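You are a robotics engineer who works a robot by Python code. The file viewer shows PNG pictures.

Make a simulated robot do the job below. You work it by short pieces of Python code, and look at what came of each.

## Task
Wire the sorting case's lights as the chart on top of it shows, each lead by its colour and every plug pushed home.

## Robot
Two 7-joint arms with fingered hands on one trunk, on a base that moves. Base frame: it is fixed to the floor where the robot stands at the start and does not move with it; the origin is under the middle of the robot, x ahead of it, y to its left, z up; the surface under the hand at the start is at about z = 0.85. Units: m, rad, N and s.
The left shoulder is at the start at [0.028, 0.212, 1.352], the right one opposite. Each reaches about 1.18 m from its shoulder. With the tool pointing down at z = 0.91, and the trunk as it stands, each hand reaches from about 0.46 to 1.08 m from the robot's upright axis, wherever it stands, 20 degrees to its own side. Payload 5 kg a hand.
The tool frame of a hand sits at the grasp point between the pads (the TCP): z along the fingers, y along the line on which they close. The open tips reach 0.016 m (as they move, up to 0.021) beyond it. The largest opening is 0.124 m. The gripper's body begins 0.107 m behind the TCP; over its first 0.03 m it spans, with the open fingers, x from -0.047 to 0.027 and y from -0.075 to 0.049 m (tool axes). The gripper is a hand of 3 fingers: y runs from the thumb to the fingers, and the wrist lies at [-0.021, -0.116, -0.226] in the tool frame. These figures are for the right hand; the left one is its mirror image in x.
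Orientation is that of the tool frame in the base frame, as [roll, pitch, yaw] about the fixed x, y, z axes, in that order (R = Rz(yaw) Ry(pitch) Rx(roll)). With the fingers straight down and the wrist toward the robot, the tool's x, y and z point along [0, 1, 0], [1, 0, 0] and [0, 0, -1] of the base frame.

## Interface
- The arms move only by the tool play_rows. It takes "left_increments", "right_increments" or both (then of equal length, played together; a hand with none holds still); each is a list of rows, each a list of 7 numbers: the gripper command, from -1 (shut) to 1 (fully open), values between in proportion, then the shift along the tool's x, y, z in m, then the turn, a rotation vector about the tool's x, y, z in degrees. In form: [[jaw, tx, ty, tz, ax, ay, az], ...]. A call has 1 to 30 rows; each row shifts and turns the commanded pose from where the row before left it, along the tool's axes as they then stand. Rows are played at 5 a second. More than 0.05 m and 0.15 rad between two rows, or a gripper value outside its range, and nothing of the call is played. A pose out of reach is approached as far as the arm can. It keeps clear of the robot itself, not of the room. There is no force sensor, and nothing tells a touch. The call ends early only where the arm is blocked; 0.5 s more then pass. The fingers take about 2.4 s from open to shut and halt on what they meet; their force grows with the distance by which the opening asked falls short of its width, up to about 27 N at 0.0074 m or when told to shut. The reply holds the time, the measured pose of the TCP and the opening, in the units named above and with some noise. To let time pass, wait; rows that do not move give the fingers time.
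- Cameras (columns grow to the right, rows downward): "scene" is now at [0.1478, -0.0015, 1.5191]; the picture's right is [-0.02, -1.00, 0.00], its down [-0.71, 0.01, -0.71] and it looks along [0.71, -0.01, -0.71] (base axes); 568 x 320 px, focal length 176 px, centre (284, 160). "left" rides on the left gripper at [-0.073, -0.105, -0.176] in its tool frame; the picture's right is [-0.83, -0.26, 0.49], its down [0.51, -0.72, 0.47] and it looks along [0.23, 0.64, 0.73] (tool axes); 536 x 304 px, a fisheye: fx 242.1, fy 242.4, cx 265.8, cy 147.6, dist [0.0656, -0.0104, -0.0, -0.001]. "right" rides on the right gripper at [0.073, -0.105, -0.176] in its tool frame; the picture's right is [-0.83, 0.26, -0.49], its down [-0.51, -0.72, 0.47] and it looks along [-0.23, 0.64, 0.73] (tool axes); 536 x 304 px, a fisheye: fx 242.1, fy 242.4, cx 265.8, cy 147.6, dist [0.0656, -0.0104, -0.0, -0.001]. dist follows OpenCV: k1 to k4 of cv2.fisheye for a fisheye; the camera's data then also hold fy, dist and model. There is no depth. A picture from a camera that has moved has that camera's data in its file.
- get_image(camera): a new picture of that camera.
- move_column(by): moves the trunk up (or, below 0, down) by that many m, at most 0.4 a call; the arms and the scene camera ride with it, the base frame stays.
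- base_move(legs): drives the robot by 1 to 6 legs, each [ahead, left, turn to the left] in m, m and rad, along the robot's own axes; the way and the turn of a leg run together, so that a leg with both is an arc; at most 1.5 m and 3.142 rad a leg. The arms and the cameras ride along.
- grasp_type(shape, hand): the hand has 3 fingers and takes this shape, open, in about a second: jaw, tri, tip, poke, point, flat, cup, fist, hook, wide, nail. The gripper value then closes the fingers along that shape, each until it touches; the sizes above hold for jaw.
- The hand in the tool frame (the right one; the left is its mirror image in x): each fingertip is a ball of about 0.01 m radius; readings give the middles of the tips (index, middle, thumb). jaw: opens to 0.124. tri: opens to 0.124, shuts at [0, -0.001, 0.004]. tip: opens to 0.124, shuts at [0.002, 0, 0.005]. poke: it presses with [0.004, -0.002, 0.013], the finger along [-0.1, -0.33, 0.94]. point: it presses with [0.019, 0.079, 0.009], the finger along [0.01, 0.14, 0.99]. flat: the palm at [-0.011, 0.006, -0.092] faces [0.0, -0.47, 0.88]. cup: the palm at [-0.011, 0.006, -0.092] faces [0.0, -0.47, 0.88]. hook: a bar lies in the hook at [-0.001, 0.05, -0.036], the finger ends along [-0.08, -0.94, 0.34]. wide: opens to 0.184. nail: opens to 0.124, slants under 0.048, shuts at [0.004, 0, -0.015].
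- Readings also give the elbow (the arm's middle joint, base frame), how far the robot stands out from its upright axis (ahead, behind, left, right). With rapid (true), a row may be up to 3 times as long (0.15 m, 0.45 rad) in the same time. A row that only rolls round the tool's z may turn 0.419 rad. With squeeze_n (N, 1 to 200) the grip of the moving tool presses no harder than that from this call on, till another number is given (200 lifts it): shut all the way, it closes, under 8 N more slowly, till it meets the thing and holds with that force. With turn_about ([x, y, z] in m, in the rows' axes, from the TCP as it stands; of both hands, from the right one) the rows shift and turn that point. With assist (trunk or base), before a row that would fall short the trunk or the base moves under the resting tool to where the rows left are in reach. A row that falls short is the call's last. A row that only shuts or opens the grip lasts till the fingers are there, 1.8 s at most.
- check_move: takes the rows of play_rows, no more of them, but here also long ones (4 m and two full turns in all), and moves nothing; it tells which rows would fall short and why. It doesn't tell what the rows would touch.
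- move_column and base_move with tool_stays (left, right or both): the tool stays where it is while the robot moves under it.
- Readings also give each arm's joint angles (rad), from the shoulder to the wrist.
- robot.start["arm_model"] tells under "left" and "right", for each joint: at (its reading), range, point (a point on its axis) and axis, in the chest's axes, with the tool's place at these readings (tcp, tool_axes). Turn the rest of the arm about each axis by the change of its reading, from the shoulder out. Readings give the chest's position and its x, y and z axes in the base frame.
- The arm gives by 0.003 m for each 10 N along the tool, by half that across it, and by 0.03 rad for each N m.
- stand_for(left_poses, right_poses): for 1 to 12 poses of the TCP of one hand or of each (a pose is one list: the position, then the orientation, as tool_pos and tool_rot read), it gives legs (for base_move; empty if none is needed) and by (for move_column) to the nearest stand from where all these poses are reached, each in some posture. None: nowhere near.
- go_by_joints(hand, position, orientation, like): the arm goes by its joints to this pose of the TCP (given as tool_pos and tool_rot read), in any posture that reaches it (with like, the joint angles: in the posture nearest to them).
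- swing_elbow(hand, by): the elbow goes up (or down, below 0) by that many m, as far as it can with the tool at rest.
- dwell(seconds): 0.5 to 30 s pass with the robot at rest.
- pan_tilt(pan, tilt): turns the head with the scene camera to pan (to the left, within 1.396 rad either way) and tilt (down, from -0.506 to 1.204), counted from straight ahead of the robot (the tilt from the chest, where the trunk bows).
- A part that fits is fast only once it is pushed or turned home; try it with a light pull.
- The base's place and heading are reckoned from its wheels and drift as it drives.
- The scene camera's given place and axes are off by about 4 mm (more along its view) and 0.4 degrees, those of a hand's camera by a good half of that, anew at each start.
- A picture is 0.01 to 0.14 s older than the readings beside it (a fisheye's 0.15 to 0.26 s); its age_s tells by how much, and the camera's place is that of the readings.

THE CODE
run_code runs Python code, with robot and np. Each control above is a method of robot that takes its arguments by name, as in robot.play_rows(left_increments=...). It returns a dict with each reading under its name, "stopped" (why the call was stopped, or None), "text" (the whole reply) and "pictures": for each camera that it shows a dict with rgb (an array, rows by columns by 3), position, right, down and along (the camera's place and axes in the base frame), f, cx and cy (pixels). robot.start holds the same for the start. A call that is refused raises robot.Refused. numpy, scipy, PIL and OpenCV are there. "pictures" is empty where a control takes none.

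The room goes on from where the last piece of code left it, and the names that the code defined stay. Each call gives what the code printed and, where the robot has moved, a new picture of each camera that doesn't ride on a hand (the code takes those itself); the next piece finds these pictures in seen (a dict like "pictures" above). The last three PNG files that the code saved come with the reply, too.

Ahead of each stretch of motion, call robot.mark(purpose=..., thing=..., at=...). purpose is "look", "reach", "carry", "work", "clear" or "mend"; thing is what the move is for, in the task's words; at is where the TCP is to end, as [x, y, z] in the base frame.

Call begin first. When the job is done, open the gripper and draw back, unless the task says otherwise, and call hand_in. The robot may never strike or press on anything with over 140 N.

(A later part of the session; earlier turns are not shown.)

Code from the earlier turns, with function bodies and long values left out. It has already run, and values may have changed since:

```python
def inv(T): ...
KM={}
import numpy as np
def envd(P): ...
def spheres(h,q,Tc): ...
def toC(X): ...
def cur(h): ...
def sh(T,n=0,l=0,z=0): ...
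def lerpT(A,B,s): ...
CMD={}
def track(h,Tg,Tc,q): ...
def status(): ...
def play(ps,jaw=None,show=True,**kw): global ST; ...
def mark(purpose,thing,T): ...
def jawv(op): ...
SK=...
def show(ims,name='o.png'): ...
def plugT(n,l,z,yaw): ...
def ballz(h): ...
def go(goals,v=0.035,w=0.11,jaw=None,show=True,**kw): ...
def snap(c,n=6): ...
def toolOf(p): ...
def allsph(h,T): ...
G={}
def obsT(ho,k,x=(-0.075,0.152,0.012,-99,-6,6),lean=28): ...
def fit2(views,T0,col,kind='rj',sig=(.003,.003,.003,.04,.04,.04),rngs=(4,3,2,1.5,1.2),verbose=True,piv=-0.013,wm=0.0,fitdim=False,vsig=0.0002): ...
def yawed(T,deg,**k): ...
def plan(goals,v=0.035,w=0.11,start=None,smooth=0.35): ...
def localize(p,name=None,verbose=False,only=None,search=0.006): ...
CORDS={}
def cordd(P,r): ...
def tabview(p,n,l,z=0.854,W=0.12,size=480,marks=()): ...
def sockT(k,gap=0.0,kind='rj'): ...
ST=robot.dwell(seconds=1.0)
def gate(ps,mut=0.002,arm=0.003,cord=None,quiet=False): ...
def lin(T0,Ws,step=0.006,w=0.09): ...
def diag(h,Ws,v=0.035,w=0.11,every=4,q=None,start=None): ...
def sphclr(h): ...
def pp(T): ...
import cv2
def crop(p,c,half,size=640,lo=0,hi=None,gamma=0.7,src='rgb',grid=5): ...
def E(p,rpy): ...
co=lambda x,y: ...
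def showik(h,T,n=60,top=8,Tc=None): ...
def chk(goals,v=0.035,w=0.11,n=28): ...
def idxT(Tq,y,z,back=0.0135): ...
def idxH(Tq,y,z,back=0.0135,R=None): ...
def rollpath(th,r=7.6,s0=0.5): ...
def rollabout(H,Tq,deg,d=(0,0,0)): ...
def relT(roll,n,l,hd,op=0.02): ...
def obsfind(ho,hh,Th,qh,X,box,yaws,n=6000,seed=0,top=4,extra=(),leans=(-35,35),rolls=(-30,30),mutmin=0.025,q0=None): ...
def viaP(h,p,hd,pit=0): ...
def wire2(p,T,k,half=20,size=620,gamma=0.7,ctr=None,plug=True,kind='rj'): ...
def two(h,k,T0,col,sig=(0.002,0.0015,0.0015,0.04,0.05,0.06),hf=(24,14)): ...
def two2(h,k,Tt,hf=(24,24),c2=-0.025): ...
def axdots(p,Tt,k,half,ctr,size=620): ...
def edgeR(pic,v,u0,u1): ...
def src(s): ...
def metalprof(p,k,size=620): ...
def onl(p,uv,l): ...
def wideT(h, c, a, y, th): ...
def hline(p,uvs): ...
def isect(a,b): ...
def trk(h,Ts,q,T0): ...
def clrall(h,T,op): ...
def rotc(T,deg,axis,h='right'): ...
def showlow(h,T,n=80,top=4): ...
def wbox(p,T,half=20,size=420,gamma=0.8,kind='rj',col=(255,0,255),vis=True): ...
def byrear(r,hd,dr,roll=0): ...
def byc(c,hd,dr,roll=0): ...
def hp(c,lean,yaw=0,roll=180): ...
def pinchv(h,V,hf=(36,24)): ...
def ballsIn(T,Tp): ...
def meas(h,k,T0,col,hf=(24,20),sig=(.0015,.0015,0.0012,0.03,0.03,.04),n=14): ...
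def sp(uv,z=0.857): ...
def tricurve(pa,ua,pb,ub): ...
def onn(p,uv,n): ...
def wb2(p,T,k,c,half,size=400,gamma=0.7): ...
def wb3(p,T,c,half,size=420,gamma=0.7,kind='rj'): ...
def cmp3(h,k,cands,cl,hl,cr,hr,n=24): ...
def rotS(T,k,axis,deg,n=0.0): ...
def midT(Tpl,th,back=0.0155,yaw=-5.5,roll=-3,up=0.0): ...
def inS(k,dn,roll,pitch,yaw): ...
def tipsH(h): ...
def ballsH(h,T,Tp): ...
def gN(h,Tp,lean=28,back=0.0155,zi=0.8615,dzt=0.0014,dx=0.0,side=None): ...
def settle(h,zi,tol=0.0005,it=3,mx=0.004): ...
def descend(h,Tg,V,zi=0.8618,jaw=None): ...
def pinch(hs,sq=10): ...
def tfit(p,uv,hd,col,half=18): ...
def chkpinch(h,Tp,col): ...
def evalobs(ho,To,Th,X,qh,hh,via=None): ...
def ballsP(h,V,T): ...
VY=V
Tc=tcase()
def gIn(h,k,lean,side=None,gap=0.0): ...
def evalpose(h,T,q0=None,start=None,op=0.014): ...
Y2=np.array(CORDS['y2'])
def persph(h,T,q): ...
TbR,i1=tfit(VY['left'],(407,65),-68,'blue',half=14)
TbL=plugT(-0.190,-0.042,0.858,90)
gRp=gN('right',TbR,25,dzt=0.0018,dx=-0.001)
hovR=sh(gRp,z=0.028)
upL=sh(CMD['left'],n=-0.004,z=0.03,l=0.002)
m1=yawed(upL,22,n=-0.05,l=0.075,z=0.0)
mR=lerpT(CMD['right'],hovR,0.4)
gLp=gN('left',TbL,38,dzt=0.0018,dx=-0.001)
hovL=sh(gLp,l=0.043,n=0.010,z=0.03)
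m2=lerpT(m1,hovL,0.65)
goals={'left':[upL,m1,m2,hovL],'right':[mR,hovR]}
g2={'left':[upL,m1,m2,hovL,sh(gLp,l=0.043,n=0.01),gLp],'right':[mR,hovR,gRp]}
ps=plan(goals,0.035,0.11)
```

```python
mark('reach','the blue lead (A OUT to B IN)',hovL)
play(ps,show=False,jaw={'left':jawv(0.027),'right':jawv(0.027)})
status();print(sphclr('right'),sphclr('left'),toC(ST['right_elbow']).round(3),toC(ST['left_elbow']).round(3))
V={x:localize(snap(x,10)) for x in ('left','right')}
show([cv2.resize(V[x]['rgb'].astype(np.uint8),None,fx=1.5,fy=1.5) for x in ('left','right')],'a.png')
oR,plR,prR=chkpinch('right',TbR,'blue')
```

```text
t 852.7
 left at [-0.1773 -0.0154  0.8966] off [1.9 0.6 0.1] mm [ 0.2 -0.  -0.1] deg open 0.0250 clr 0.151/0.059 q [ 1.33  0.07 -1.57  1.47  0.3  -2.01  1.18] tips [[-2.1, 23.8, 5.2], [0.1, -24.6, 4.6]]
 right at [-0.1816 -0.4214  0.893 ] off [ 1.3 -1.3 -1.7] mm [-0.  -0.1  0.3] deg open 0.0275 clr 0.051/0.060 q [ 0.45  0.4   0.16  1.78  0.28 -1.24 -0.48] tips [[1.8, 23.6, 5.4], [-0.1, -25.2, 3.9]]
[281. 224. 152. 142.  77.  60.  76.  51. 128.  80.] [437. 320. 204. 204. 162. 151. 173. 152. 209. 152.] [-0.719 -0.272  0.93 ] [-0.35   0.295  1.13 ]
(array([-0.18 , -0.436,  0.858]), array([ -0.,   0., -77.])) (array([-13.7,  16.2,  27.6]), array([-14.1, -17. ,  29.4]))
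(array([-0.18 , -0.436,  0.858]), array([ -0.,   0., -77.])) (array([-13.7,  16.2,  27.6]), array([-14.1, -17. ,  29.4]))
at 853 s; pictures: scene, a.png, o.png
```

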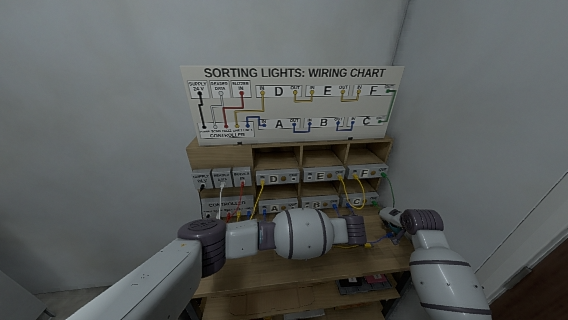

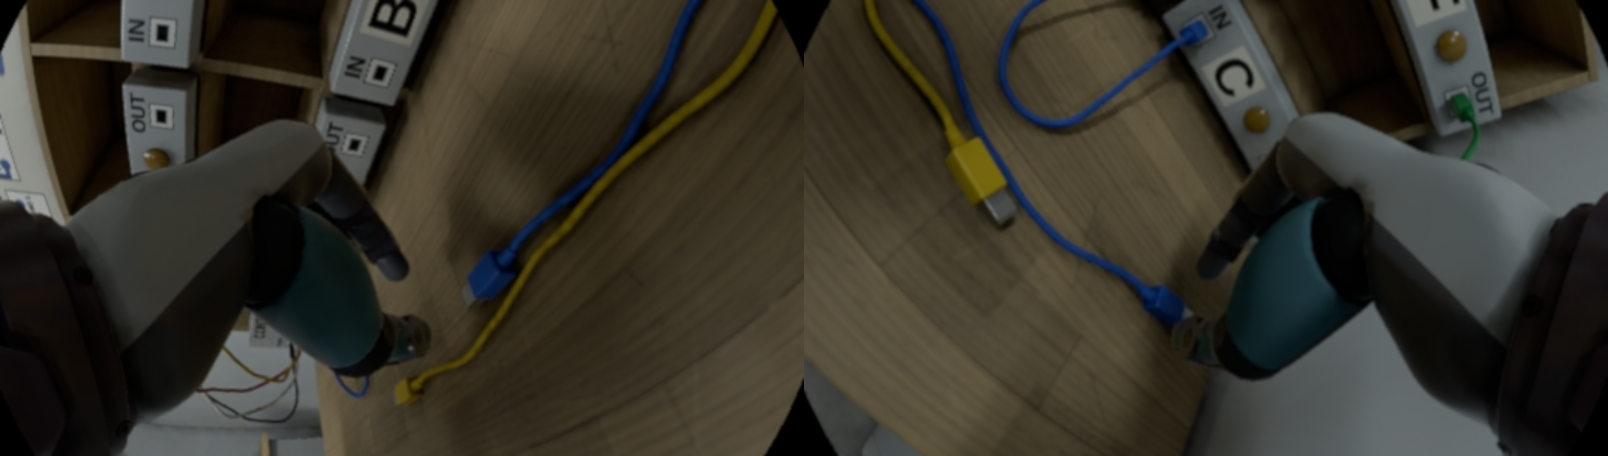

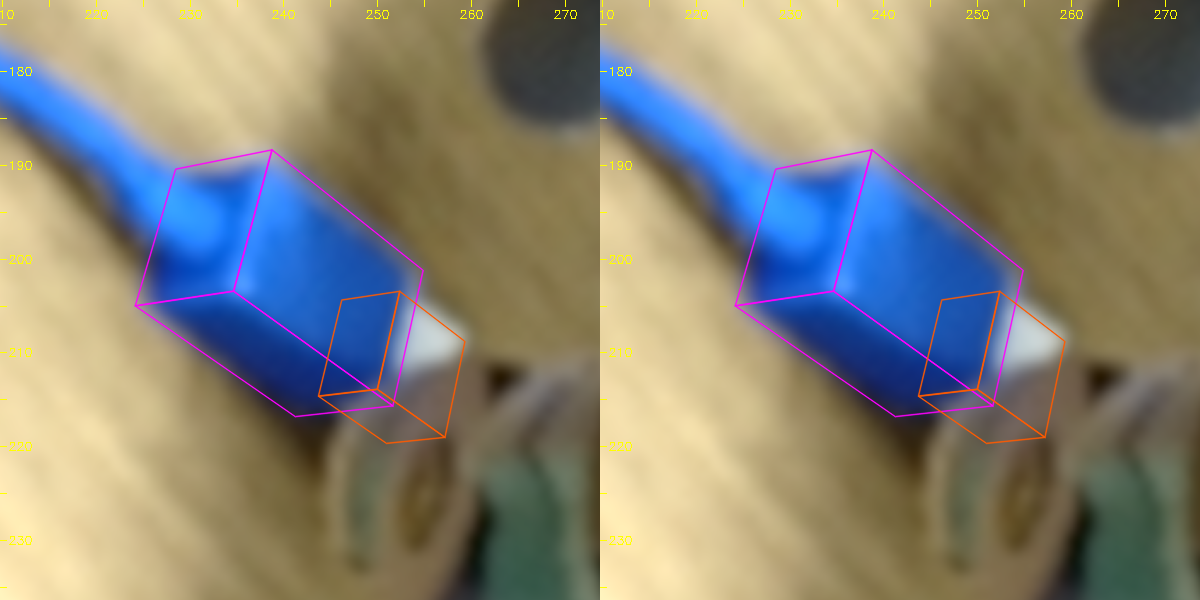

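```python
TbR=oR[0]
TbL=fit2([V['left']],TbL,'blue','rj',sig=(.004,.004,2e-4,2e-3,2e-3,.1),rngs=(5,3,2,1.5,1.2));print(pp(TbL))
uv=np.array([(320,223),(331,209),(338,195),(345,183),(355,170),(369,157),(381,143)],float)
im,M=crop(V['left'],(335,195),60,700,gamma=0.7)
im2=tabview(V['left'],-0.2,-0.04,z=0.854,W=0.14,size=700)
P_=np.array([[0,-.0079,-.004],[0,.0079,-.004],[-.0255,.0079,-.004],[-.0255,-.0079,-.004]])@TbL[:3,:3].T+TbL[:3,3]
res=0.14/700;cv2.polylines(im2,[np.array([[( -0.04+0.07-p[1])/res,(-0.2+0.07-p[0])/res] for p in P_]).astype(np.int32)],True,(255,0,255),1)
show([wbox(V['left'],TbL,28,700,0.7),im2],'a.png')
```

```text
plug [-0.1897 -0.0434  0.858 ] rpy [ 0.  -0.  89.6] d [-1.4 -0.2  0. ] sd [0.4 0.3 0.2] [0.1 0.1 0.6] n [68] mad px 0.14 
(array([-0.19 , -0.043,  0.858]), array([ 0., -0., 90.]))
at 853 s; pictures: a.png
```

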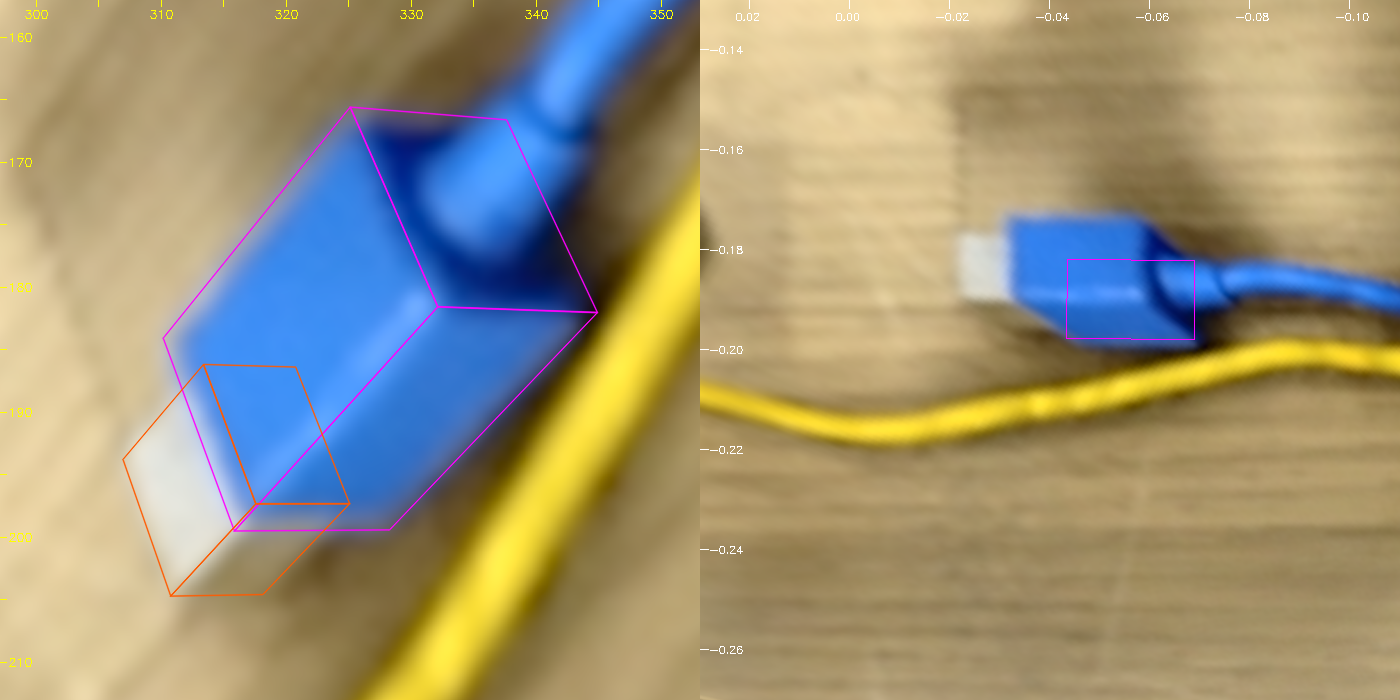

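```python
gRp=gN('right',TbR,25,dzt=0.0018,dx=-0.001);gLp=gN('left',TbL,38,dzt=0.0014,dx=-0.001)
def comp(h,Tg,V,kz=0.5,up=0.001):
    d=toolOf(V[h])[:3,3]-CMD[h][:3,3];dz=cur(h)[2,3]-CMD[h][2,3]
    return sh(Tg,n=-d[0],l=-d[1],z=-dz*kz+up)
HL=comp('left',gLp,V);HR=comp('right',gRp,V)
S0=sh(HL,l=0.044,n=0.011)
t=np.array(ST['left_fingertips'])[[0,2]];print((t@sh(gLp,l=0.044,n=0.011)[:3,:3].T+sh(gLp,l=0.044,n=0.011)[:3,3]).round(4))
ps={'left':lin(CMD['left'],[sh(S0,z=0.008),S0],[0.005,0.003],0.07),'right':lin(CMD['right'],[sh(HR,z=0.008),HR],[0.005,0.003],0.07)}
n=max(len(v) for v in ps.values());ps={h_:v+[v[-1]]*(n-len(v)) for h_,v in ps.items()}
gate(ps)
mark('reach','the blue lead (A OUT to B IN)',gRp)
play(ps,show=False)
print(ballz('left'),ballz('right'));status()
V={x:localize(snap(x,10)) for x in ('left','right')}
t=np.array(ST['left_fingertips'])[[0,2]];To=toolOf(V['left']);print((t@To[:3,:3].T+To[:3,3]).round(4))
print(ballsP('right',V,TbR))
show([crop(V['left'],(300,205),60,600,gamma=0.7)[0],wbox(V['right'],TbR,32,600,0.7)],'a.png')
```

```text
[[-0.154  -0.0148  0.8627]
 [-0.2024 -0.0136  0.8609]]
rows 9 {'left': [0.122, 0.031, 0.0, 0.004], 'right': [0.048, 0.038, 0.732, 0.0]} mut 0.069 cord {'left': 0.086, 'right': 0.027} GATE
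[0.8644 0.8628] [0.8618 0.8634]
t 854.7
 left at [-0.1771 -0.0164  0.8681] off [ 0.8 -0.7  0.9] mm [ 0.3 -0.   0.1] deg open 0.0250 clr 0.124/0.032 q [ 1.3   0.06 -1.6   1.43  0.28 -1.97  1.2 ] tips [[-2.1, 23.8, 5.2], [0.1, -24.6, 4.6]]
 right at [-0.1827 -0.4183  0.8663] off [ 0.1  0.2 -2.2] mm [ 0.3 -0.2  0.1] deg open 0.0275 clr 0.049/0.037 q [ 0.42  0.4   0.15  1.74  0.3  -1.18 -0.52] tips [[1.8, 23.6, 5.4], [-1.7, -23.9, 2.8]]
[[-0.1542 -0.0138  0.8646]
 [-0.2026 -0.0127  0.8631]]
[[-16.2  24.3   4.8]
 [-16.2 -23.4   6.4]]
at 855 s; pictures: scene, a.png
```

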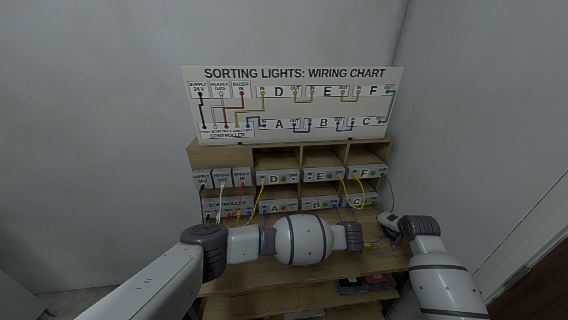

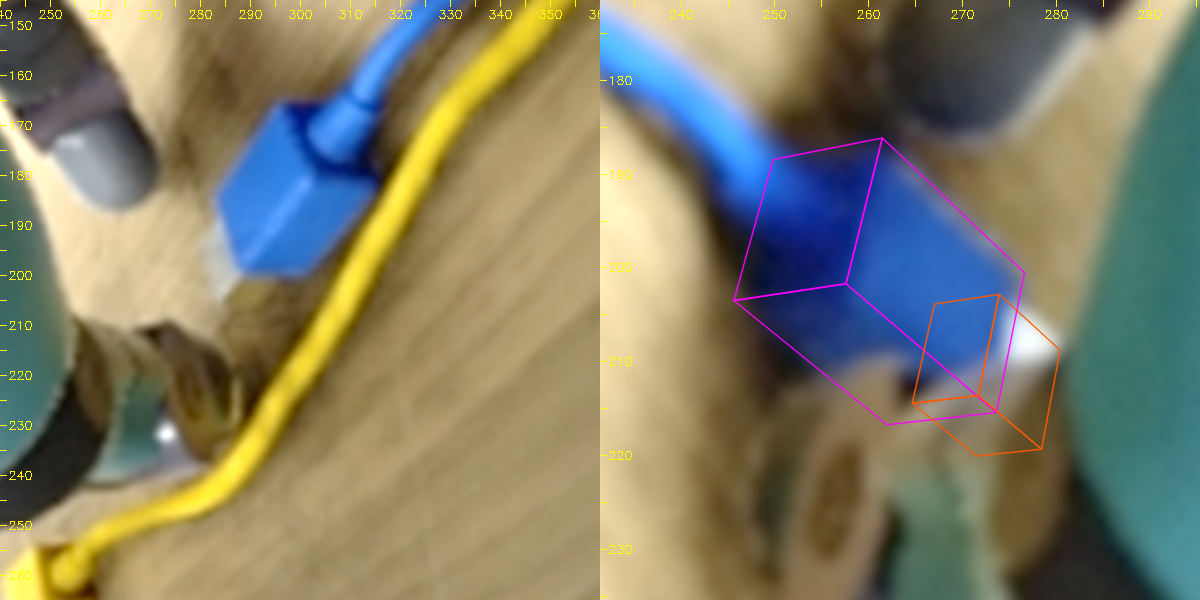

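```python
HL=sh(comp('left',gLp,V),z=0);HL[2,3]=CMD['left'][2,3]-0.0008
W1=sh(HL,l=0.032,n=0.0008);W2=sh(HL,l=0.015,n=0.0005)
mark('reach','the blue lead (A OUT to B IN)',gLp)
play({'left':lin(CMD['left'],[W1,W2,HL],[0.004,0.005,0.004],0.07)},show=False)
print(ballz('left'));status()
V={x:localize(snap(x,10)) for x in ('left','right')}
TbL2=fit2([V['left']],TbL,'blue','rj',sig=(.003,.003,2e-4,2e-3,2e-3,.06),rngs=(3,2,1.5,1.2))
print(ballsP('left',V,TbL2),ballsP('right',V,TbR))
show([crop(V['left'],(285,205),60,600,gamma=0.7)[0],wbox(V['left'],TbL2,32,600,0.7)],'a.png')
```

```text
[0.8633 0.8625]
t 857.6
 left at [-0.1864 -0.0587  0.8669] off [2.4 2.1 0.5] mm [-0.   0.1  0.2] deg open 0.0262 clr 0.123/0.031 q [ 1.3  -0.03 -1.61  1.34  0.28 -1.97  1.21] tips [[-2.1, 23.8, 5.2], [0.9, -24.1, 4.1]]
 right at [-0.1815 -0.4192  0.8678] off [ 1.3 -0.8 -0.7] mm [ 0.3 -0.2  0. ] deg open 0.0272 clr 0.048/0.039 q [ 0.43  0.4   0.15  1.74  0.3  -1.18 -0.52] tips [[1.8, 23.6, 5.4], [-0.1, -24.2, 2.7]]
plug [-0.1896 -0.0413  0.858 ] rpy [ 0.   0.  89.3] d [ 2.1 -0.1 -0.1] sd [0.6 0.4 0.2] [0.1 0.1 1. ] n [36] mad px 0.10 
[[-14.3 -25.4   6. ]
 [-13.4  22.6   5.1]] [[-15.3  24.8   5.6]
 [-16.6 -23.1   6.6]]
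at 858 s; pictures: scene, a.png
```

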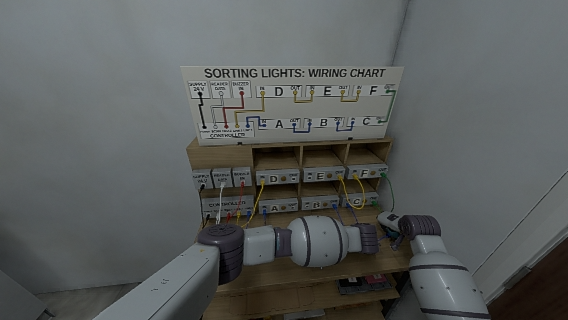

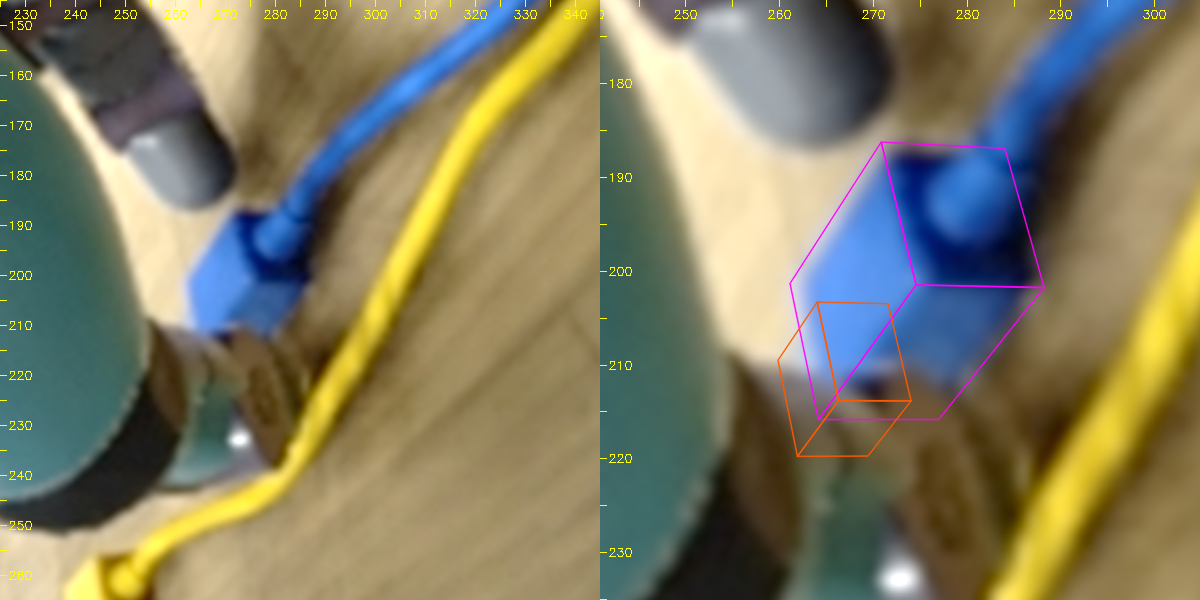

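```python
go({'left':[sh(CMD['left'],n=-0.0013,l=-0.0012,z=-0.0008)],'right':[sh(CMD['right'],n=-0.0006,z=-0.0012)]},v=0.003,show=False)
print(ballz('left'),ballz('right'))
pinch(['left','right'],11)
status()
V={x:localize(snap(x,10)) for x in ('left','right')}
TL=fit2([V['left']],TbL2,'blue','rj',sig=(.003,.003,3e-4,0.02,0.02,.06),rngs=(3,2,1.5,1.2));TR=fit2([V['right']],TbR,'blue','rj',sig=(.003,.003,3e-4,0.02,0.02,.06),rngs=(3,2,1.5,1.2))
print(ballsP('left',V,TL),ballsP('right',V,TR))
show([wbox(V['left'],TL,36,600,0.7),wbox(V['right'],TR,36,600,0.7)],'a.png')
```

```text
[0.8635 0.862 ] [0.863  0.8633]
width [0.032  0.0315] [array([0.8622, 0.8639]), array([0.8623, 0.8639])]
t 860.0
 left at [-0.1887 -0.061   0.8674] off [1.3 0.9 1.8] mm [ 0.1  0.1 -0. ] deg open 0.0101 clr 0.123/0.031 q [ 1.3  -0.04 -1.61  1.34  0.28 -1.97  1.21] tips [[-2.7, 14.4, 5.9], [0.8, -17.3, 3.4]]
 right at [-0.1829 -0.4196  0.867 ] off [ 0.6 -1.1 -0.3] mm [ 0.1 -0.2  0.2] deg open 0.0111 clr 0.049/0.037 q [ 0.42  0.4   0.15  1.74  0.3  -1.18 -0.52] tips [[2.3, 13.1, 4.9], [-2.0, -18.1, 3.4]]
plug [-0.19   -0.0401  0.858 ] rpy [-0.1  0.  89.1] d [1.2 0.5 0. ] sd [1.  0.5 0.3] [1.1 1.1 1.7] n [14] mad px 0.04 
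plug [-0.1808 -0.4363  0.8578] rpy [ -0.2   0.4 -74.5] d [-0.3 -1.2 -0. ] sd [0.6 0.4 0.3] [1.1 1.  1.5] n [14] mad px 0.10 
[[-18.7 -15.1   3.6]
 [-18.2  16.9   5.4]] [[-16.   15.    4.2]
 [-15.5 -16.5   5.7]]
at 860 s; pictures: scene, a.png
```

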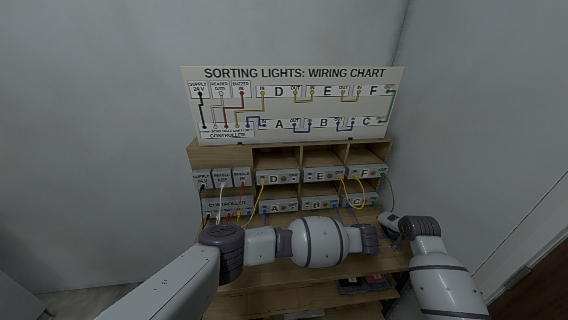

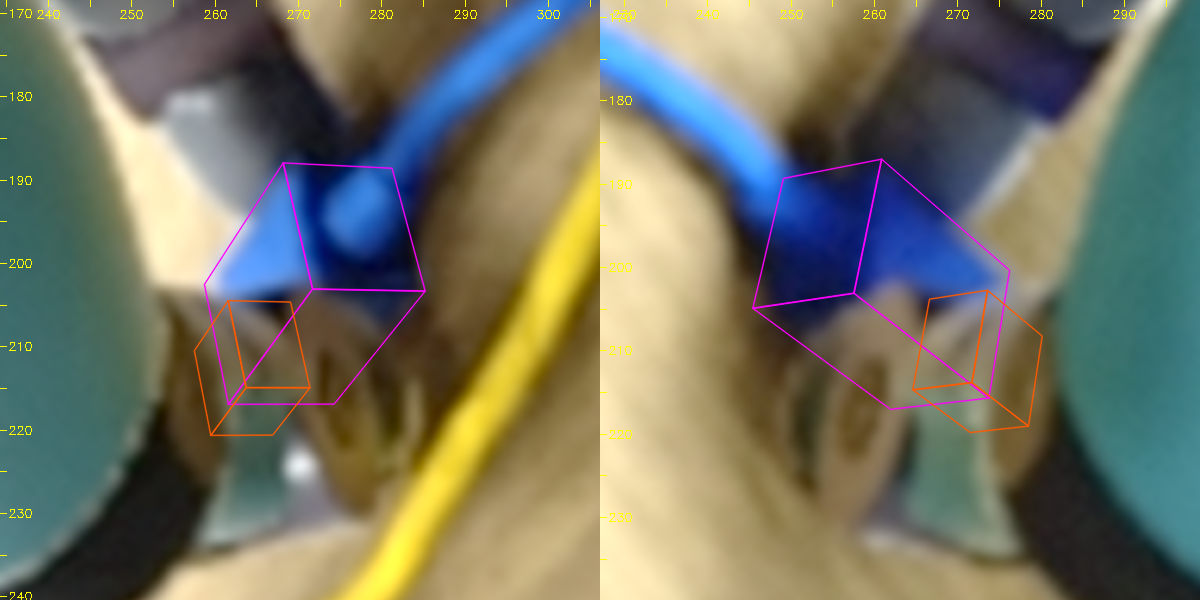

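```python
TL=plugT(-0.190,-0.0420,0.858,89.2);TR=plugT(TR[0,3],TR[1,3],0.858,-75)
G['left']=inv(toolOf(V['left']))@TL;G['right']=inv(toolOf(V['right']))@TR
WR=[sh(CMD['right'],z=0.025,l=0.003),viaP('right',(-0.205,-0.32,0.92),-72),viaP('right',(-0.205,-0.19,0.93),-55),viaP('right',(-0.135,-0.085,0.94),-22),viaP('right',(-0.06,-0.07,0.93),-4),sockT('Bin',0.011,'rj')@inv(G['right'])]
ps=plan({'right':WR},0.03,0.10);q=np.array(ST['right_joint angles'])
for i,T_r in enumerate(ps['right']):
    q,e=track('right',T_r,Tc,q);_,P,r_=spheres('right',q,Tc);Pa,ra=allsph('right',T_r)
    A_=np.vstack([P[:10],Pa]);R_=np.r_[r_[:10],ra];D=np.linalg.norm(A_[:,None]-Y2[None],axis=2)-R_[:,None];j,m=np.unravel_index(D.argmin(),D.shape)
    Bc=np.array(CORDS['b1']);db=(np.linalg.norm(A_[:,None]-Bc[None],axis=2)-R_[:,None]).min()
    if i%2==0:print(i,(T_r@G['right'])[:3,3].round(3),'y2 %.3f'%D.min(),j,(Y2[m]-A_[j]).round(3),'b1 %.3f'%db,'arm %.3f'%(envd(P)-r_)[:10].min(),P[2].round(2))
qh=q;Th=sockT('Bin',0.003,'rj')@inv(G['right']);X=np.array([-0.004,*SK['Bin']])
for x in [(-0.075,0.152,0.012,-99,-6,6),(-0.075,0.152,0.012,-99,0,6),(-0.075,0.165,0.02,-99,4,6),(-0.075,0.165,0.03,-95,0,6)]:
    To=obsT('left','Bin',x);print(pp(To),evalobs('left',To,Th,X,qh,'right',via=[sh(CMD['left'],z=0.04)]),pp(To@G['left']))
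print(len(Pa),np.c_[(Pa-T_r[:3,3])@T_r[:3,:3],ra].round(3)[-6:])
```

```text
0 [-0.18  -0.435  0.858] y2 0.108 13 [0.024 0.114 0.075] b1 0.089 arm 0.048 [-0.73 -0.27  0.93]
2 [-0.181 -0.434  0.868] y2 0.102 13 [0.024 0.112 0.065] b1 0.093 arm 0.049 [-0.73 -0.28  0.93]
4 [-0.184 -0.418  0.888] y2 0.080 13 [0.028 0.096 0.045] b1 0.090 arm 0.064 [-0.73 -0.27  0.93]
6 [-0.194 -0.372  0.903] y2 0.040 13 [0.039 0.05  0.03 ] b1 0.067 arm 0.102 [-0.73 -0.26  0.92]
8 [-0.204 -0.32   0.919] y2 0.010 13 [0.037 0.013 0.007] b1 0.059 arm 0.138 [-0.73 -0.24  0.91]
10 [-0.205 -0.266  0.924] y2 0.019 13 [ 0.041 -0.027  0.002] b1 0.061 arm 0.164 [-0.74 -0.23  0.91]
12 [-0.205 -0.21   0.928] y2 0.055 13 [ 0.054 -0.066  0.001] b1 0.082 arm 0.174 [-0.73 -0.23  0.91]
14 [-0.191 -0.169  0.932] y2 0.079 25 [ 0.036 -0.074  0.048] b1 0.102 arm 0.169 [-0.72 -0.23  0.91]
16 [-0.168 -0.136  0.935] y2 0.091 12 [ 0.084 -0.087 -0.019] b1 0.113 arm 0.159 [-0.7  -0.24  0.92]
18 [-0.146 -0.102  0.938] y2 0.091 14 [ 0.063 -0.092  0.019] b1 0.130 arm 0.150 [-0.67 -0.24  0.93]
20 [-0.114 -0.081  0.937] y2 0.081 11 [ 0.049 -0.095 -0.047] b1 0.137 arm 0.140 [-0.63 -0.25  0.95]
22 [-0.071 -0.072  0.931] y2 0.045 26 [ 0.051 -0.031 -0.104] b1 0.126 arm 0.120 [-0.59 -0.25  0.98]
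24 [-0.04  -0.073  0.912] y2 0.011 26 [ 0.033 -0.023 -0.076] b1 0.108 arm 0.083 [-0.56 -0.24  0.99]
26 [-0.025 -0.076  0.899] y2 -0.009 26 [ 0.027 -0.018 -0.058] b1 0.097 arm 0.065 [-0.55 -0.24  1.  ]
(array([-0.079,  0.076,  0.909]), array([174., -22., 101.])) ('lim 0.22 e 0.000 mut 0.038 env 0.035 cord 0.050 | free 37 los 0.0104 D 0.219', array([-0.78,  0.01,  0.63]), array([381.,  37.])) (array([-0.08 ,  0.091,  0.895]), array([-2., 16., 96.]))
(array([-0.079,  0.076,  0.909]), array([173., -28., 102.])) ('lim 0.17 e 0.000 mut 0.030 env 0.034 cord 0.049 | free 25 los 0.0085 D 0.208', array([-0.81, -0.06,  0.59]), array([372.,  25.])) (array([-0.081,  0.093,  0.897]), array([-2., 10., 97.]))
(array([-0.079,  0.089,  0.917]), array([173., -32., 103.])) ('lim 0.12 e 0.000 mut 0.031 env 0.036 cord 0.040 | free 9 los 0.0089 D 0.204', array([-0.81, -0.03,  0.59]), array([381.,   9.])) (array([-0.081,  0.106,  0.906]), array([-2.,  6., 97.]))
(array([-0.079,  0.089,  0.927]), array([173., -28.,  98.])) ('lim 0.19 e 0.000 mut 0.048 env 0.040 cord 0.046 | free 24 los 0.0097 D 0.228', array([-0.79,  0.04,  0.62]), array([385.,  24.])) (array([-0.08 ,  0.106,  0.915]), array([-2., 10., 93.]))
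17 [[ 0.    -0.017  0.004  0.01 ]
 [-0.    -0.026 -0.008  0.012]
 [ 0.    -0.036 -0.025  0.015]
 [ 0.    -0.045 -0.05   0.018]
 [-0.014  0.02  -0.045  0.016]
 [-0.021 -0.116 -0.226  0.075]]
at 860 s; pictures: none, as the robot has not moved
```

```python
WR=[sh(CMD['right'],z=0.025,l=0.003),viaP('right',(-0.222,-0.32,0.915),-73),viaP('right',(-0.212,-0.20,0.925),-57),viaP('right',(-0.135,-0.088,0.935),-23),viaP('right',(-0.06,-0.071,0.925),-4),sockT('Bin',0.011,'rj')@inv(G['right'])]
OL=obsT('left','Bin')
upL=sh(CMD['left'],z=0.025,n=0.003)
mL=lerpT(upL,OL,0.55);mL[:3,3]=[-0.15,0.04,0.925]
mL2=sh(OL,n=-0.025,l=0.012,z=0.012)
pR=plan({'right':WR},0.03,0.10)['right'];pL=plan({'left':[upL,mL,mL2,OL]},0.018,0.06)['left']
print(len(pR),len(pL))
n=max(len(pR),len(pL));ps={'right':pR+[pR[-1]]*(n-len(pR)),'left':pL+[pL[-1]]*(n-len(pL))}
for i in range(0,n,2):
    a=ps['left'][i]@G['left'];b=ps['right'][i]@G['right']
    print(i,a[:3,3].round(3),b[:3,3].round(3),round(np.linalg.norm(a[:3,3]-a[:3,0]*0.0255-b[:3,3]+b[:3,0]*0.0255),3))
gate(ps)
```

```text
28 19
0 [-0.19  -0.043  0.857] [-0.18  -0.435  0.858] 0.342
2 [-0.189 -0.043  0.866] [-0.181 -0.434  0.868] 0.341
4 [-0.184 -0.034  0.885] [-0.186 -0.418  0.887] 0.335
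6 [-0.173 -0.005  0.894] [-0.202 -0.373  0.9  ] 0.321
8 [-0.163  0.024  0.903] [-0.22  -0.323  0.914] 0.305
10 [-0.152  0.053  0.912] [-0.218 -0.269  0.919] 0.284
12 [-0.132  0.077  0.911] [-0.213 -0.213  0.924] 0.262
14 [-0.109  0.099  0.908] [-0.194 -0.174  0.927] 0.252
16 [-0.088  0.095  0.899] [-0.17 -0.14  0.93] 0.222
18 [-0.08   0.091  0.895] [-0.146 -0.105  0.934] 0.187
20 [-0.08   0.091  0.895] [-0.113 -0.083  0.932] 0.157
22 [-0.08   0.091  0.895] [-0.072 -0.074  0.927] 0.141
24 [-0.08   0.091  0.895] [-0.041 -0.074  0.911] 0.14
26 [-0.08   0.091  0.895] [-0.025 -0.076  0.898] 0.145
rows 28 {'right': [0.048, 0.037, 0.403, 0.0], 'left': [0.121, 0.029, 0.007, 0.0]} mut -0.043 cord {'right': -0.014, 'left': 0.045} GATE
at 860 s; pictures: none, as the robot has not moved
```

```python
def rowsinfo(ps,every=2):
    q={h_:np.array(ST[h_+'_joint angles']) for h_ in KM};n=len(list(ps.values())[0])
    for i in range(n):
        S={}
        for h_ in KM:
            if h_ in ps:q[h_],e=track(h_,ps[h_][i],Tc,q[h_])
            _,P,r_=spheres(h_,q[h_],Tc);S[h_]=(P,r_)
        D=np.linalg.norm(S['left'][0][:,None]-S['right'][0][None],axis=2)-S['left'][1][:,None]-S['right'][1][None]
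        if i%every==0 or i==n-1:
            a=(ps['left'][i] if 'left' in ps else CMD['left'])@G['left'];b=(ps['right'][i] if 'right' in ps else CMD['right'])@G['right']
            cc=[]
            for h_ in KM:
                Pa,ra=allsph(h_,ps[h_][i] if h_ in ps else CMD[h_]);cc.append(round(cordd(np.vstack([Pa,S[h_][0][:10]]),np.r_[ra,S[h_][1][:10]]),3))
            print(i,a[:3,3].round(3),b[:3,3].round(3),'chord',round(np.linalg.norm(a[:3,3]-a[:3,0]*0.0255-b[:3,3]+b[:3,0]*0.0255),3),'mut %.3f'%D.min(),[int(x) for x in np.unravel_index(D.argmin(),D.shape)],'cord',cc,'arm',[round(float((envd(S[h_][0])-S[h_][1])[:10].min()),3) for h_ in KM])
def padps(ps):
    n=max(len(v) for v in ps.values());return {h_:v+[v[-1]]*(n-len(v)) for h_,v in ps.items()}
WR=[sh(CMD['right'],z=0.025,l=0.003),viaP('right',(-0.222,-0.33,0.915),-60),viaP('right',(-0.212,-0.215,0.925),-28),viaP('right',(-0.135,-0.098,0.935),-8),viaP('right',(-0.06,-0.073,0.925),-2),sockT('Bin',0.011,'rj')@inv(G['right'])]
mL=lerpT(upL,OL,0.6);mL[:3,3]=[-0.145,0.05,0.925]
mL2=sh(OL,n=-0.015,l=0.02,z=0.012)
ps=padps({'right':plan({'right':WR},0.03,0.10)['right'],'left':plan({'left':[upL,mL,mL2,OL]},0.017,0.06)['left']})
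rowsinfo(ps)
```

```text
0 [-0.19  -0.043  0.857] [-0.18  -0.435  0.858] chord 0.342 mut 0.033 [10, 10] cord [np.float64(0.077), np.float64(0.036)] arm [0.121, 0.048]
2 [-0.189 -0.043  0.864] [-0.181 -0.434  0.869] chord 0.34 mut 0.033 [10, 10] cord [np.float64(0.077), np.float64(0.034)] arm [0.129, 0.049]
4 [-0.185 -0.038  0.883] [-0.187 -0.417  0.888] chord 0.33 mut 0.033 [10, 10] cord [np.float64(0.08), np.float64(0.048)] arm [0.148, 0.06]
6 [-0.175 -0.011  0.891] [-0.205 -0.372  0.902] chord 0.315 mut 0.050 [7, 10] cord [np.float64(0.087), np.float64(0.049)] arm [0.158, 0.082]
8 [-0.165  0.016  0.899] [-0.221 -0.326  0.915] chord 0.303 mut 0.059 [10, 13] cord [np.float64(0.092), np.float64(0.037)] arm [0.166, 0.099]
10 [-0.155  0.043  0.906] [-0.218 -0.288  0.919] chord 0.299 mut 0.052 [10, 13] cord [np.float64(0.098), np.float64(0.034)] arm [0.174, 0.1]
12 [-0.142  0.069  0.913] [-0.215 -0.251  0.922] chord 0.295 mut 0.049 [10, 13] cord [np.float64(0.081), np.float64(0.047)] arm [0.182, 0.101]
14 [-0.12  0.09  0.91] [-0.209 -0.212  0.925] chord 0.288 mut 0.046 [10, 13] cord [np.float64(0.059), np.float64(0.061)] arm [0.169, 0.105]
16 [-0.098  0.108  0.907] [-0.179 -0.165  0.929] chord 0.263 mut 0.029 [10, 13] cord [np.float64(0.04), np.float64(0.06)] arm [0.146, 0.12]
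18 [-0.085  0.097  0.899] [-0.147 -0.117  0.933] chord 0.208 mut -0.024 [10, 13] cord [np.float64(0.046), np.float64(0.06)] arm [0.133, 0.134]
20 [-0.08   0.091  0.895] [-0.104 -0.088  0.931] chord 0.163 mut -0.036 [10, 13] cord [np.float64(0.05), np.float64(0.049)] arm [0.129, 0.137]
22 [-0.08   0.091  0.895] [-0.057 -0.074  0.921] chord 0.142 mut 0.007 [10, 12] cord [np.float64(0.05), np.float64(0.022)] arm [0.129, 0.1]
24 [-0.08   0.091  0.895] [-0.031 -0.075  0.903] chord 0.144 mut 0.031 [10, 11] cord [np.float64(0.05), np.float64(-0.005)] arm [0.129, 0.072]
26 [-0.08   0.091  0.895] [-0.023 -0.076  0.897] chord 0.146 mut 0.038 [10, 11] cord [np.float64(0.05), np.float64(-0.014)] arm [0.129, 0.063]
at 860 s; pictures: none, as the robot has not moved
```

```python
OR=obsT('right','Aout')
WL=[upL,viaP('left',(-0.15,-0.005,0.915),62),viaP('left',(-0.075,0.006,0.91),18),sockT('Aout',0.011,'rj')@inv(G['left'])]
upR=sh(CMD['right'],z=0.025,l=0.003)
WR=[upR,viaP('right',(-0.222,-0.335,0.912),-80),viaP('right',(-0.212,-0.225,0.925),-88),sh(OR,n=-0.06,l=-0.006,z=0.016),OR]
pR=plan({'right':WR},0.024,0.10)['right'];pL=plan({'left':WL},0.016,0.085)['left'];print(len(pR),len(pL))
ps=padps({'right':pR,'left':pL});rowsinfo(ps)
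qh=diag('left',WL,every=4)
print(evalobs('right',OR,sockT('Aout',0.003,'rj')@inv(G['left']),np.array([-0.004,*SK['Aout']]),qh,'left',via=WR[:-1]))
```

```text
23 28
0 [-0.19  -0.043  0.857] [-0.18  -0.435  0.858] chord 0.342 mut 0.033 [10, 10] cord [np.float64(0.077), np.float64(0.036)] arm [0.121, 0.048]
2 [-0.189 -0.043  0.862] [-0.181 -0.434  0.869] chord 0.341 mut 0.034 [10, 10] cord [np.float64(0.077), np.float64(0.033)] arm [0.126, 0.049]
4 [-0.187 -0.043  0.878] [-0.187 -0.418  0.888] chord 0.325 mut 0.024 [10, 10] cord [np.float64(0.079), np.float64(0.045)] arm [0.142, 0.067]
6 [-0.177 -0.033  0.89 ] [-0.203 -0.379  0.899] chord 0.297 mut 0.011 [10, 10] cord [np.float64(0.088), np.float64(0.047)] arm [0.155, 0.108]
8 [-0.165 -0.02   0.901] [-0.22  -0.338  0.911] chord 0.274 mut 0.005 [10, 10] cord [np.float64(0.096), np.float64(0.023)] arm [0.165, 0.145]
10 [-0.153 -0.008  0.912] [-0.218 -0.294  0.917] chord 0.245 mut -0.008 [10, 10] cord [np.float64(0.108), np.float64(0.005)] arm [0.175, 0.16]
12 [-0.138 -0.003  0.914] [-0.214 -0.25   0.922] chord 0.211 mut -0.021 [8, 8] cord [np.float64(0.116), np.float64(0.014)] arm [0.176, 0.153]
14 [-0.122 -0.     0.913] [-0.196 -0.214  0.923] chord 0.179 mut -0.033 [8, 8] cord [np.float64(0.115), np.float64(0.028)] arm [0.174, 0.141]
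16 [-0.107  0.002  0.912] [-0.16  -0.188  0.918] chord 0.153 mut -0.034 [9, 10] cord [np.float64(0.104), np.float64(0.041)] arm [0.172, 0.123]
18 [-0.092  0.004  0.911] [-0.121 -0.173  0.91 ] chord 0.139 mut -0.042 [11, 10] cord [np.float64(0.089), np.float64(0.057)] arm [0.171, 0.108]
20 [-0.077  0.006  0.91 ] [-0.091 -0.17   0.902] chord 0.142 mut -0.028 [12, 10] cord [np.float64(0.076), np.float64(0.052)] arm [0.17, 0.099]
22 [-0.053  0.003  0.904] [-0.081 -0.169  0.899] chord 0.142 mut -0.010 [12, 10] cord [np.float64(0.06), np.float64(0.051)] arm [0.141, 0.095]
24 [-0.034  0.001  0.9  ] [-0.081 -0.169  0.899] chord 0.144 mut 0.010 [11, 10] cord [np.float64(0.041), np.float64(0.051)] arm [0.113, 0.095]
26 [-0.024  0.     0.897] [-0.081 -0.169  0.899] chord 0.146 mut 0.022 [11, 10] cord [np.float64(0.024), np.float64(0.051)] arm [0.097, 0.095]
27 [-0.023 -0.     0.897] [-0.081 -0.169  0.899] chord 0.147 mut 0.023 [11, 10] cord [np.float64(0.022), np.float64(0.051)] arm [0.095, 0.095]
0 [-0.19 -0.06  0.87] [ 1.3  -0.04 -1.61  1.33  0.28 -1.97  1.21] j6 0.03 arm 0.121 elb [-0.37  0.25  1.12]
4 [-0.18 -0.05  0.9 ] [ 1.35  0.03 -1.62  1.46  0.29 -1.94  1.14] j6 0.07 arm 0.155 elb [-0.35  0.28  1.14]
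8 [-0.15 -0.02  0.92] [ 1.44  0.23 -1.69  1.71  0.26 -1.65  0.94] j6 0.36 arm 0.177 elb [-0.33  0.38  1.18]
12 [-0.12 -0.01  0.92] [ 1.5   0.39 -1.75  1.78  0.24 -1.21  0.74] j4 0.73 arm 0.172 elb [-0.33  0.45  1.21]
16 [-0.07 -0.    0.91] [ 1.59  0.5  -1.84  1.71  0.33 -0.68  0.47] j3 0.73 arm 0.146 elb [-0.33  0.5   1.25]
20 [-0.04 -0.    0.91] [ 1.68  0.48 -1.97  1.57  0.47 -0.35  0.31] j3 0.60 arm 0.095 elb [-0.32  0.49  1.28]
('lim 0.40 e 0.000 mut 0.024 env 0.035 cord 0.050 | free 34 los -0.0095 D 0.216', array([-0.79, -0.02,  0.62]), array([149.,  34.]))
at 860 s; pictures: none, as the robot has not moved
```

```python
Th=sockT('Aout',0.003,'rj')@inv(G['left']);X=np.array([-0.004,*SK['Aout']])
ch=(Th@np.array([-0.073,-0.105,-0.176,1]))[:3];print('left cam dir',((ch-X)/np.linalg.norm(ch-X)).round(2))
O=obsfind('right','left',Th,qh,X,[(-0.16,-0.04),(-0.24,-0.10),(0.893,0.95)],(65,125),n=3000,top=5,leans=(0,45),rolls=(-20,20),mutmin=0.03)
for To in O: print(pp(To@G['right']))
```

```text
left cam dir [-0.81  0.44  0.39]
2.85 (array([-0.09 , -0.168,  0.925]), array([-160.,   27.,   65.])) {'J': np.float64(2.84), 'D': np.float64(0.182), 'dir': array([-0.3 , -0.05,  0.95]), 'los': np.float64(0.0146), 'uv': array([68., 41.]), 'free': 41, 'mut': np.float64(0.03), 'env': np.float64(0.025), 'cord': 0.033, 'ind': np.float64(0.81)} ik 0.0 mut 0.033 lim 0.13
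2.86 (array([-0.09 , -0.166,  0.926]), array([-160.,   27.,   65.])) {'J': np.float64(2.85), 'D': np.float64(0.182), 'dir': array([-0.3 , -0.04,  0.95]), 'los': np.float64(0.0152), 'uv': array([71., 42.]), 'free': 42, 'mut': np.float64(0.031), 'env': np.float64(0.026), 'cord': 0.035, 'ind': np.float64(0.8)} ik 0.0 mut 0.034 lim 0.13
2.86 (array([-0.091, -0.178,  0.924]), array([-160.,   27.,   65.])) {'J': np.float64(2.85), 'D': np.float64(0.182), 'dir': array([-0.3 , -0.11,  0.95]), 'los': np.float64(0.013), 'uv': array([53., 35.]), 'free': 35, 'mut': np.float64(0.03), 'env': np.float64(0.025), 'cord': 0.025, 'ind': np.float64(0.83)} ik 0.0 mut 0.033 lim 0.13
2.87 (array([-0.089, -0.182,  0.928]), array([-160.,   29.,   66.])) {'J': np.float64(2.87), 'D': np.float64(0.181), 'dir': array([-0.3 , -0.11,  0.95]), 'los': np.float64(0.0131), 'uv': array([50., 31.]), 'free': 31, 'mut': np.float64(0.03), 'env': np.float64(0.026), 'cord': 0.024, 'ind': np.float64(0.83)} ik 0.0 mut 0.033 lim 0.13
2.88 (array([-0.089, -0.156,  0.924]), array([-160.,   26.,   65.])) {'J': np.float64(2.87), 'D': np.float64(0.185), 'dir': array([-0.3 ,  0.  ,  0.95]), 'los': np.float64(0.0161), 'uv': array([86., 50.]), 'free': 50, 'mut': np.float64(0.032), 'env': np.float64(0.025), 'cord': 0.043, 'ind': np.float64(0.79)} ik 0.0 mut 0.036 lim 0.13
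(array([-0.103, -0.181,  0.918]), array([ -21.,   -2., -119.]))
(array([-0.103, -0.179,  0.919]), array([ -21.,   -2., -119.]))
(array([-0.103, -0.191,  0.917]), array([ -21.,   -2., -119.]))
(array([-0.102, -0.195,  0.921]), array([ -21.,   -3., -118.]))
(array([-0.102, -0.169,  0.917]), array([ -21.,   -0., -119.]))
at 860 s; pictures: none, as the robot has not moved
```

```python
for (n_,l_,z_,rl,ln,yw) in [(-0.085,-0.16,0.92,10,24,72),(-0.085,-0.175,0.92,10,24,72),(-0.09,-0.17,0.925,14,24,70),(-0.09,-0.16,0.925,14,20,70),(-0.085,-0.18,0.92,6,20,75),(-0.085,-0.165,0.925,12,18,78),(-0.08,-0.17,0.925,8,14,78)]:
    To=E((n_,l_,z_),(180+rl,ln,yw));print((n_,l_,z_,rl,ln,yw),evalobs('right',To,Th,X,qh,'left',via=WR[:-2]))
```

```text
(-0.085, -0.16, 0.92, 10, 24, 72) ('lim 0.31 e 0.000 mut 0.016 env 0.030 cord 0.043 | free 31 los -0.0070 D 0.196', array([-0.54, -0.01,  0.84]), array([112.,  31.]))
(-0.085, -0.175, 0.92, 10, 24, 72) ('lim 0.32 e 0.000 mut 0.021 env 0.030 cord 0.030 | free 21 los -0.0073 D 0.197', array([-0.54, -0.09,  0.84]), array([94., 21.]))
(-0.09, -0.17, 0.925, 14, 24, 70) ('lim 0.24 e 0.000 mut 0.029 env 0.032 cord 0.037 | free 28 los 0.0027 D 0.198', array([-0.46, -0.07,  0.88]), array([90., 28.]))
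(-0.09, -0.16, 0.925, 14, 20, 70) ('lim 0.24 e 0.000 mut 0.039 env 0.032 cord 0.045 | free 43 los 0.0034 D 0.208', array([-0.46, -0.07,  0.89]), array([102.,  43.]))
(-0.085, -0.18, 0.92, 6, 20, 75) ('lim 0.39 e 0.000 mut 0.035 env 0.034 cord 0.027 | free 23 los -0.0131 D 0.216', array([-0.6 , -0.15,  0.79]), array([100.,  23.]))
(-0.085, -0.165, 0.925, 12, 18, 78) ('lim 0.31 e 0.000 mut 0.046 env 0.032 cord 0.042 | free 35 los -0.0060 D 0.223', array([-0.53, -0.12,  0.84]), array([120.,  35.]))
(-0.08, -0.17, 0.925, 8, 14, 78) ('lim 0.37 e 0.000 mut 0.056 env 0.032 cord 0.032 | free 47 los -0.0073 D 0.234', array([-0.55, -0.18,  0.82]), array([112.,  47.]))
at 860 s; pictures: none, as the robot has not moved
```

```python
for (n_,l_,z_,rl,ln,yw) in [(-0.09,-0.16,0.926,18,23,67),(-0.075,-0.165,0.905,-18,22,88),(-0.07,-0.165,0.905,-18,15,88),(-0.07,-0.17,0.905,-14,18,95),(-0.065,-0.165,0.905,-22,18,92),(-0.06,-0.16,0.905,-22,12,100),(-0.06,-0.15,0.905,-18,12,105),(-0.06,-0.15,0.905,-14,18,112)]:
    To=E((n_,l_,z_),(180+rl,ln,yw));print((n_,l_,z_,rl,ln,yw),evalobs('right',To,Th,X,qh,'left',via=WR[:-2]))
```

```text
(-0.09, -0.16, 0.926, 18, 23, 67) ('lim 0.18 e 0.000 mut 0.038 env 0.029 cord 0.045 | free 46 los 0.0104 D 0.195', array([-0.37, -0.06,  0.93]), array([89., 46.]))
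(-0.075, -0.165, 0.905, -18, 22, 88) ('lim 0.50 e 0.000 mut 0.060 env 0.034 cord 0.041 | free 30 los 0.0023 D 0.246', array([-0.89, -0.18,  0.42]), array([165.,  30.]))
(-0.07, -0.165, 0.905, -18, 15, 88) ('lim 0.49 e 0.000 mut 0.071 env 0.033 cord 0.036 | free 46 los 0.0018 D 0.250', array([-0.85, -0.22,  0.47]), array([150.,  46.]))
(-0.07, -0.17, 0.905, -14, 18, 95) ('lim 0.53 e 0.000 mut 0.072 env 0.035 cord 0.026 | free 35 los -0.0002 D 0.259', array([-0.84, -0.27,  0.47]), array([168.,  35.]))
(-0.065, -0.165, 0.905, -22, 18, 92) ('lim 0.53 e 0.000 mut 0.068 env 0.033 cord 0.035 | free 45 los -0.0000 D 0.255', array([-0.88, -0.25,  0.4 ]), array([161.,  45.]))
(-0.06, -0.16, 0.905, -22, 12, 100) ('lim 0.57 e 0.000 mut 0.076 env 0.031 cord 0.012 | free 65 los -0.0036 D 0.273', array([-0.85, -0.34,  0.41]), array([168.,  65.]))
(-0.06, -0.15, 0.905, -18, 12, 105) ('lim 0.57 e 0.000 mut 0.067 env 0.029 cord 0.012 | free 69 los -0.0035 D 0.275', array([-0.83, -0.34,  0.44]), array([186.,  69.]))
(-0.06, -0.15, 0.905, -14, 18, 112) ('lim 0.61 e 0.000 mut 0.058 env 0.030 cord 0.016 | free 60 los -0.0041 D 0.278', array([-0.83, -0.36,  0.44]), array([207.,  60.]))
at 860 s; pictures: none, as the robot has not moved
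```

```python
OR=E((-0.09,-0.16,0.926),(198,23,67))
WL=[upL,viaP('left',(-0.145,-0.02,0.91),58),viaP('left',(-0.07,0.003,0.908),16),sockT('Aout',0.011,'rj')@inv(G['left'])]
r1=viaP('right',(-0.222,-0.345,0.908),-80);r2=lerpT(r1,OR,0.35);r2[:3,3]=[-0.222,-0.225,0.925];r3=lerpT(r1,OR,0.8);r3[:3,3]=[-0.15,-0.175,0.928]
WR=[upR,r1,r2,r3,OR]
pR=plan({'right':WR},0.018,0.08)['right'];pL=plan({'left':WL},0.02,0.11)['left'];print(len(pR),len(pL))
ps=padps({'right':pR,'left':pL});rowsinfo(ps)
```

```text
29 22
0 [-0.19  -0.043  0.857] [-0.18  -0.435  0.858] chord 0.342 mut 0.033 [10, 10] cord [np.float64(0.077), np.float64(0.036)] arm [0.121, 0.048]
2 [-0.189 -0.043  0.865] [-0.18  -0.435  0.864] chord 0.341 mut 0.031 [10, 10] cord [np.float64(0.077), np.float64(0.034)] arm [0.13, 0.048]
4 [-0.183 -0.041  0.884] [-0.181 -0.431  0.881] chord 0.34 mut 0.034 [10, 10] cord [np.float64(0.084), np.float64(0.034)] arm [0.149, 0.052]
6 [-0.167 -0.032  0.895] [-0.192 -0.407  0.891] chord 0.327 mut 0.041 [10, 10] cord [np.float64(0.088), np.float64(0.057)] arm [0.159, 0.08]
8 [-0.152 -0.023  0.905] [-0.207 -0.378  0.899] chord 0.31 mut 0.048 [10, 10] cord [np.float64(0.095), np.float64(0.048)] arm [0.169, 0.11]
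10 [-0.133 -0.016  0.91 ] [-0.22  -0.348  0.907] chord 0.297 mut 0.061 [10, 10] cord [np.float64(0.107), np.float64(0.03)] arm [0.171, 0.138]
12 [-0.112 -0.009  0.909] [-0.223 -0.315  0.91 ] chord 0.28 mut 0.072 [10, 10] cord [np.float64(0.109), np.float64(0.011)] arm [0.169, 0.158]
14 [-0.091 -0.003  0.909] [-0.224 -0.281  0.913] chord 0.265 mut 0.085 [10, 10] cord [np.float64(0.089), np.float64(0.002)] arm [0.168, 0.151]
16 [-0.071  0.002  0.908] [-0.225 -0.247  0.915] chord 0.252 mut 0.098 [10, 10] cord [np.float64(0.071), np.float64(0.01)] arm [0.166, 0.145]
18 [-0.041  0.001  0.901] [-0.204 -0.225  0.917] chord 0.24 mut 0.097 [9, 10] cord [np.float64(0.052), np.float64(0.006)] arm [0.124, 0.133]
20 [-0.025  0.     0.897] [-0.179 -0.205  0.918] chord 0.219 mut 0.074 [11, 10] cord [np.float64(0.025), np.float64(0.015)] arm [0.098, 0.121]
22 [-0.023 -0.     0.897] [-0.152 -0.188  0.919] chord 0.19 mut 0.043 [11, 10] cord [np.float64(0.022), np.float64(0.035)] arm [0.095, 0.116]
24 [-0.023 -0.     0.897] [-0.124 -0.18   0.918] chord 0.171 mut 0.036 [11, 10] cord [np.float64(0.022), np.float64(0.046)] arm [0.095, 0.078]
26 [-0.023 -0.     0.897] [-0.107 -0.175  0.918] chord 0.16 mut 0.037 [13, 10] cord [np.float64(0.022), np.float64(0.045)] arm [0.095, 0.054]
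28 [-0.023 -0.     0.897] [-0.101 -0.173  0.917] chord 0.157 mut 0.038 [13, 10] cord [np.float64(0.022), np.float64(0.046)] arm [0.095, 0.046]
at 860 s; pictures: none, as the robot has not moved
```

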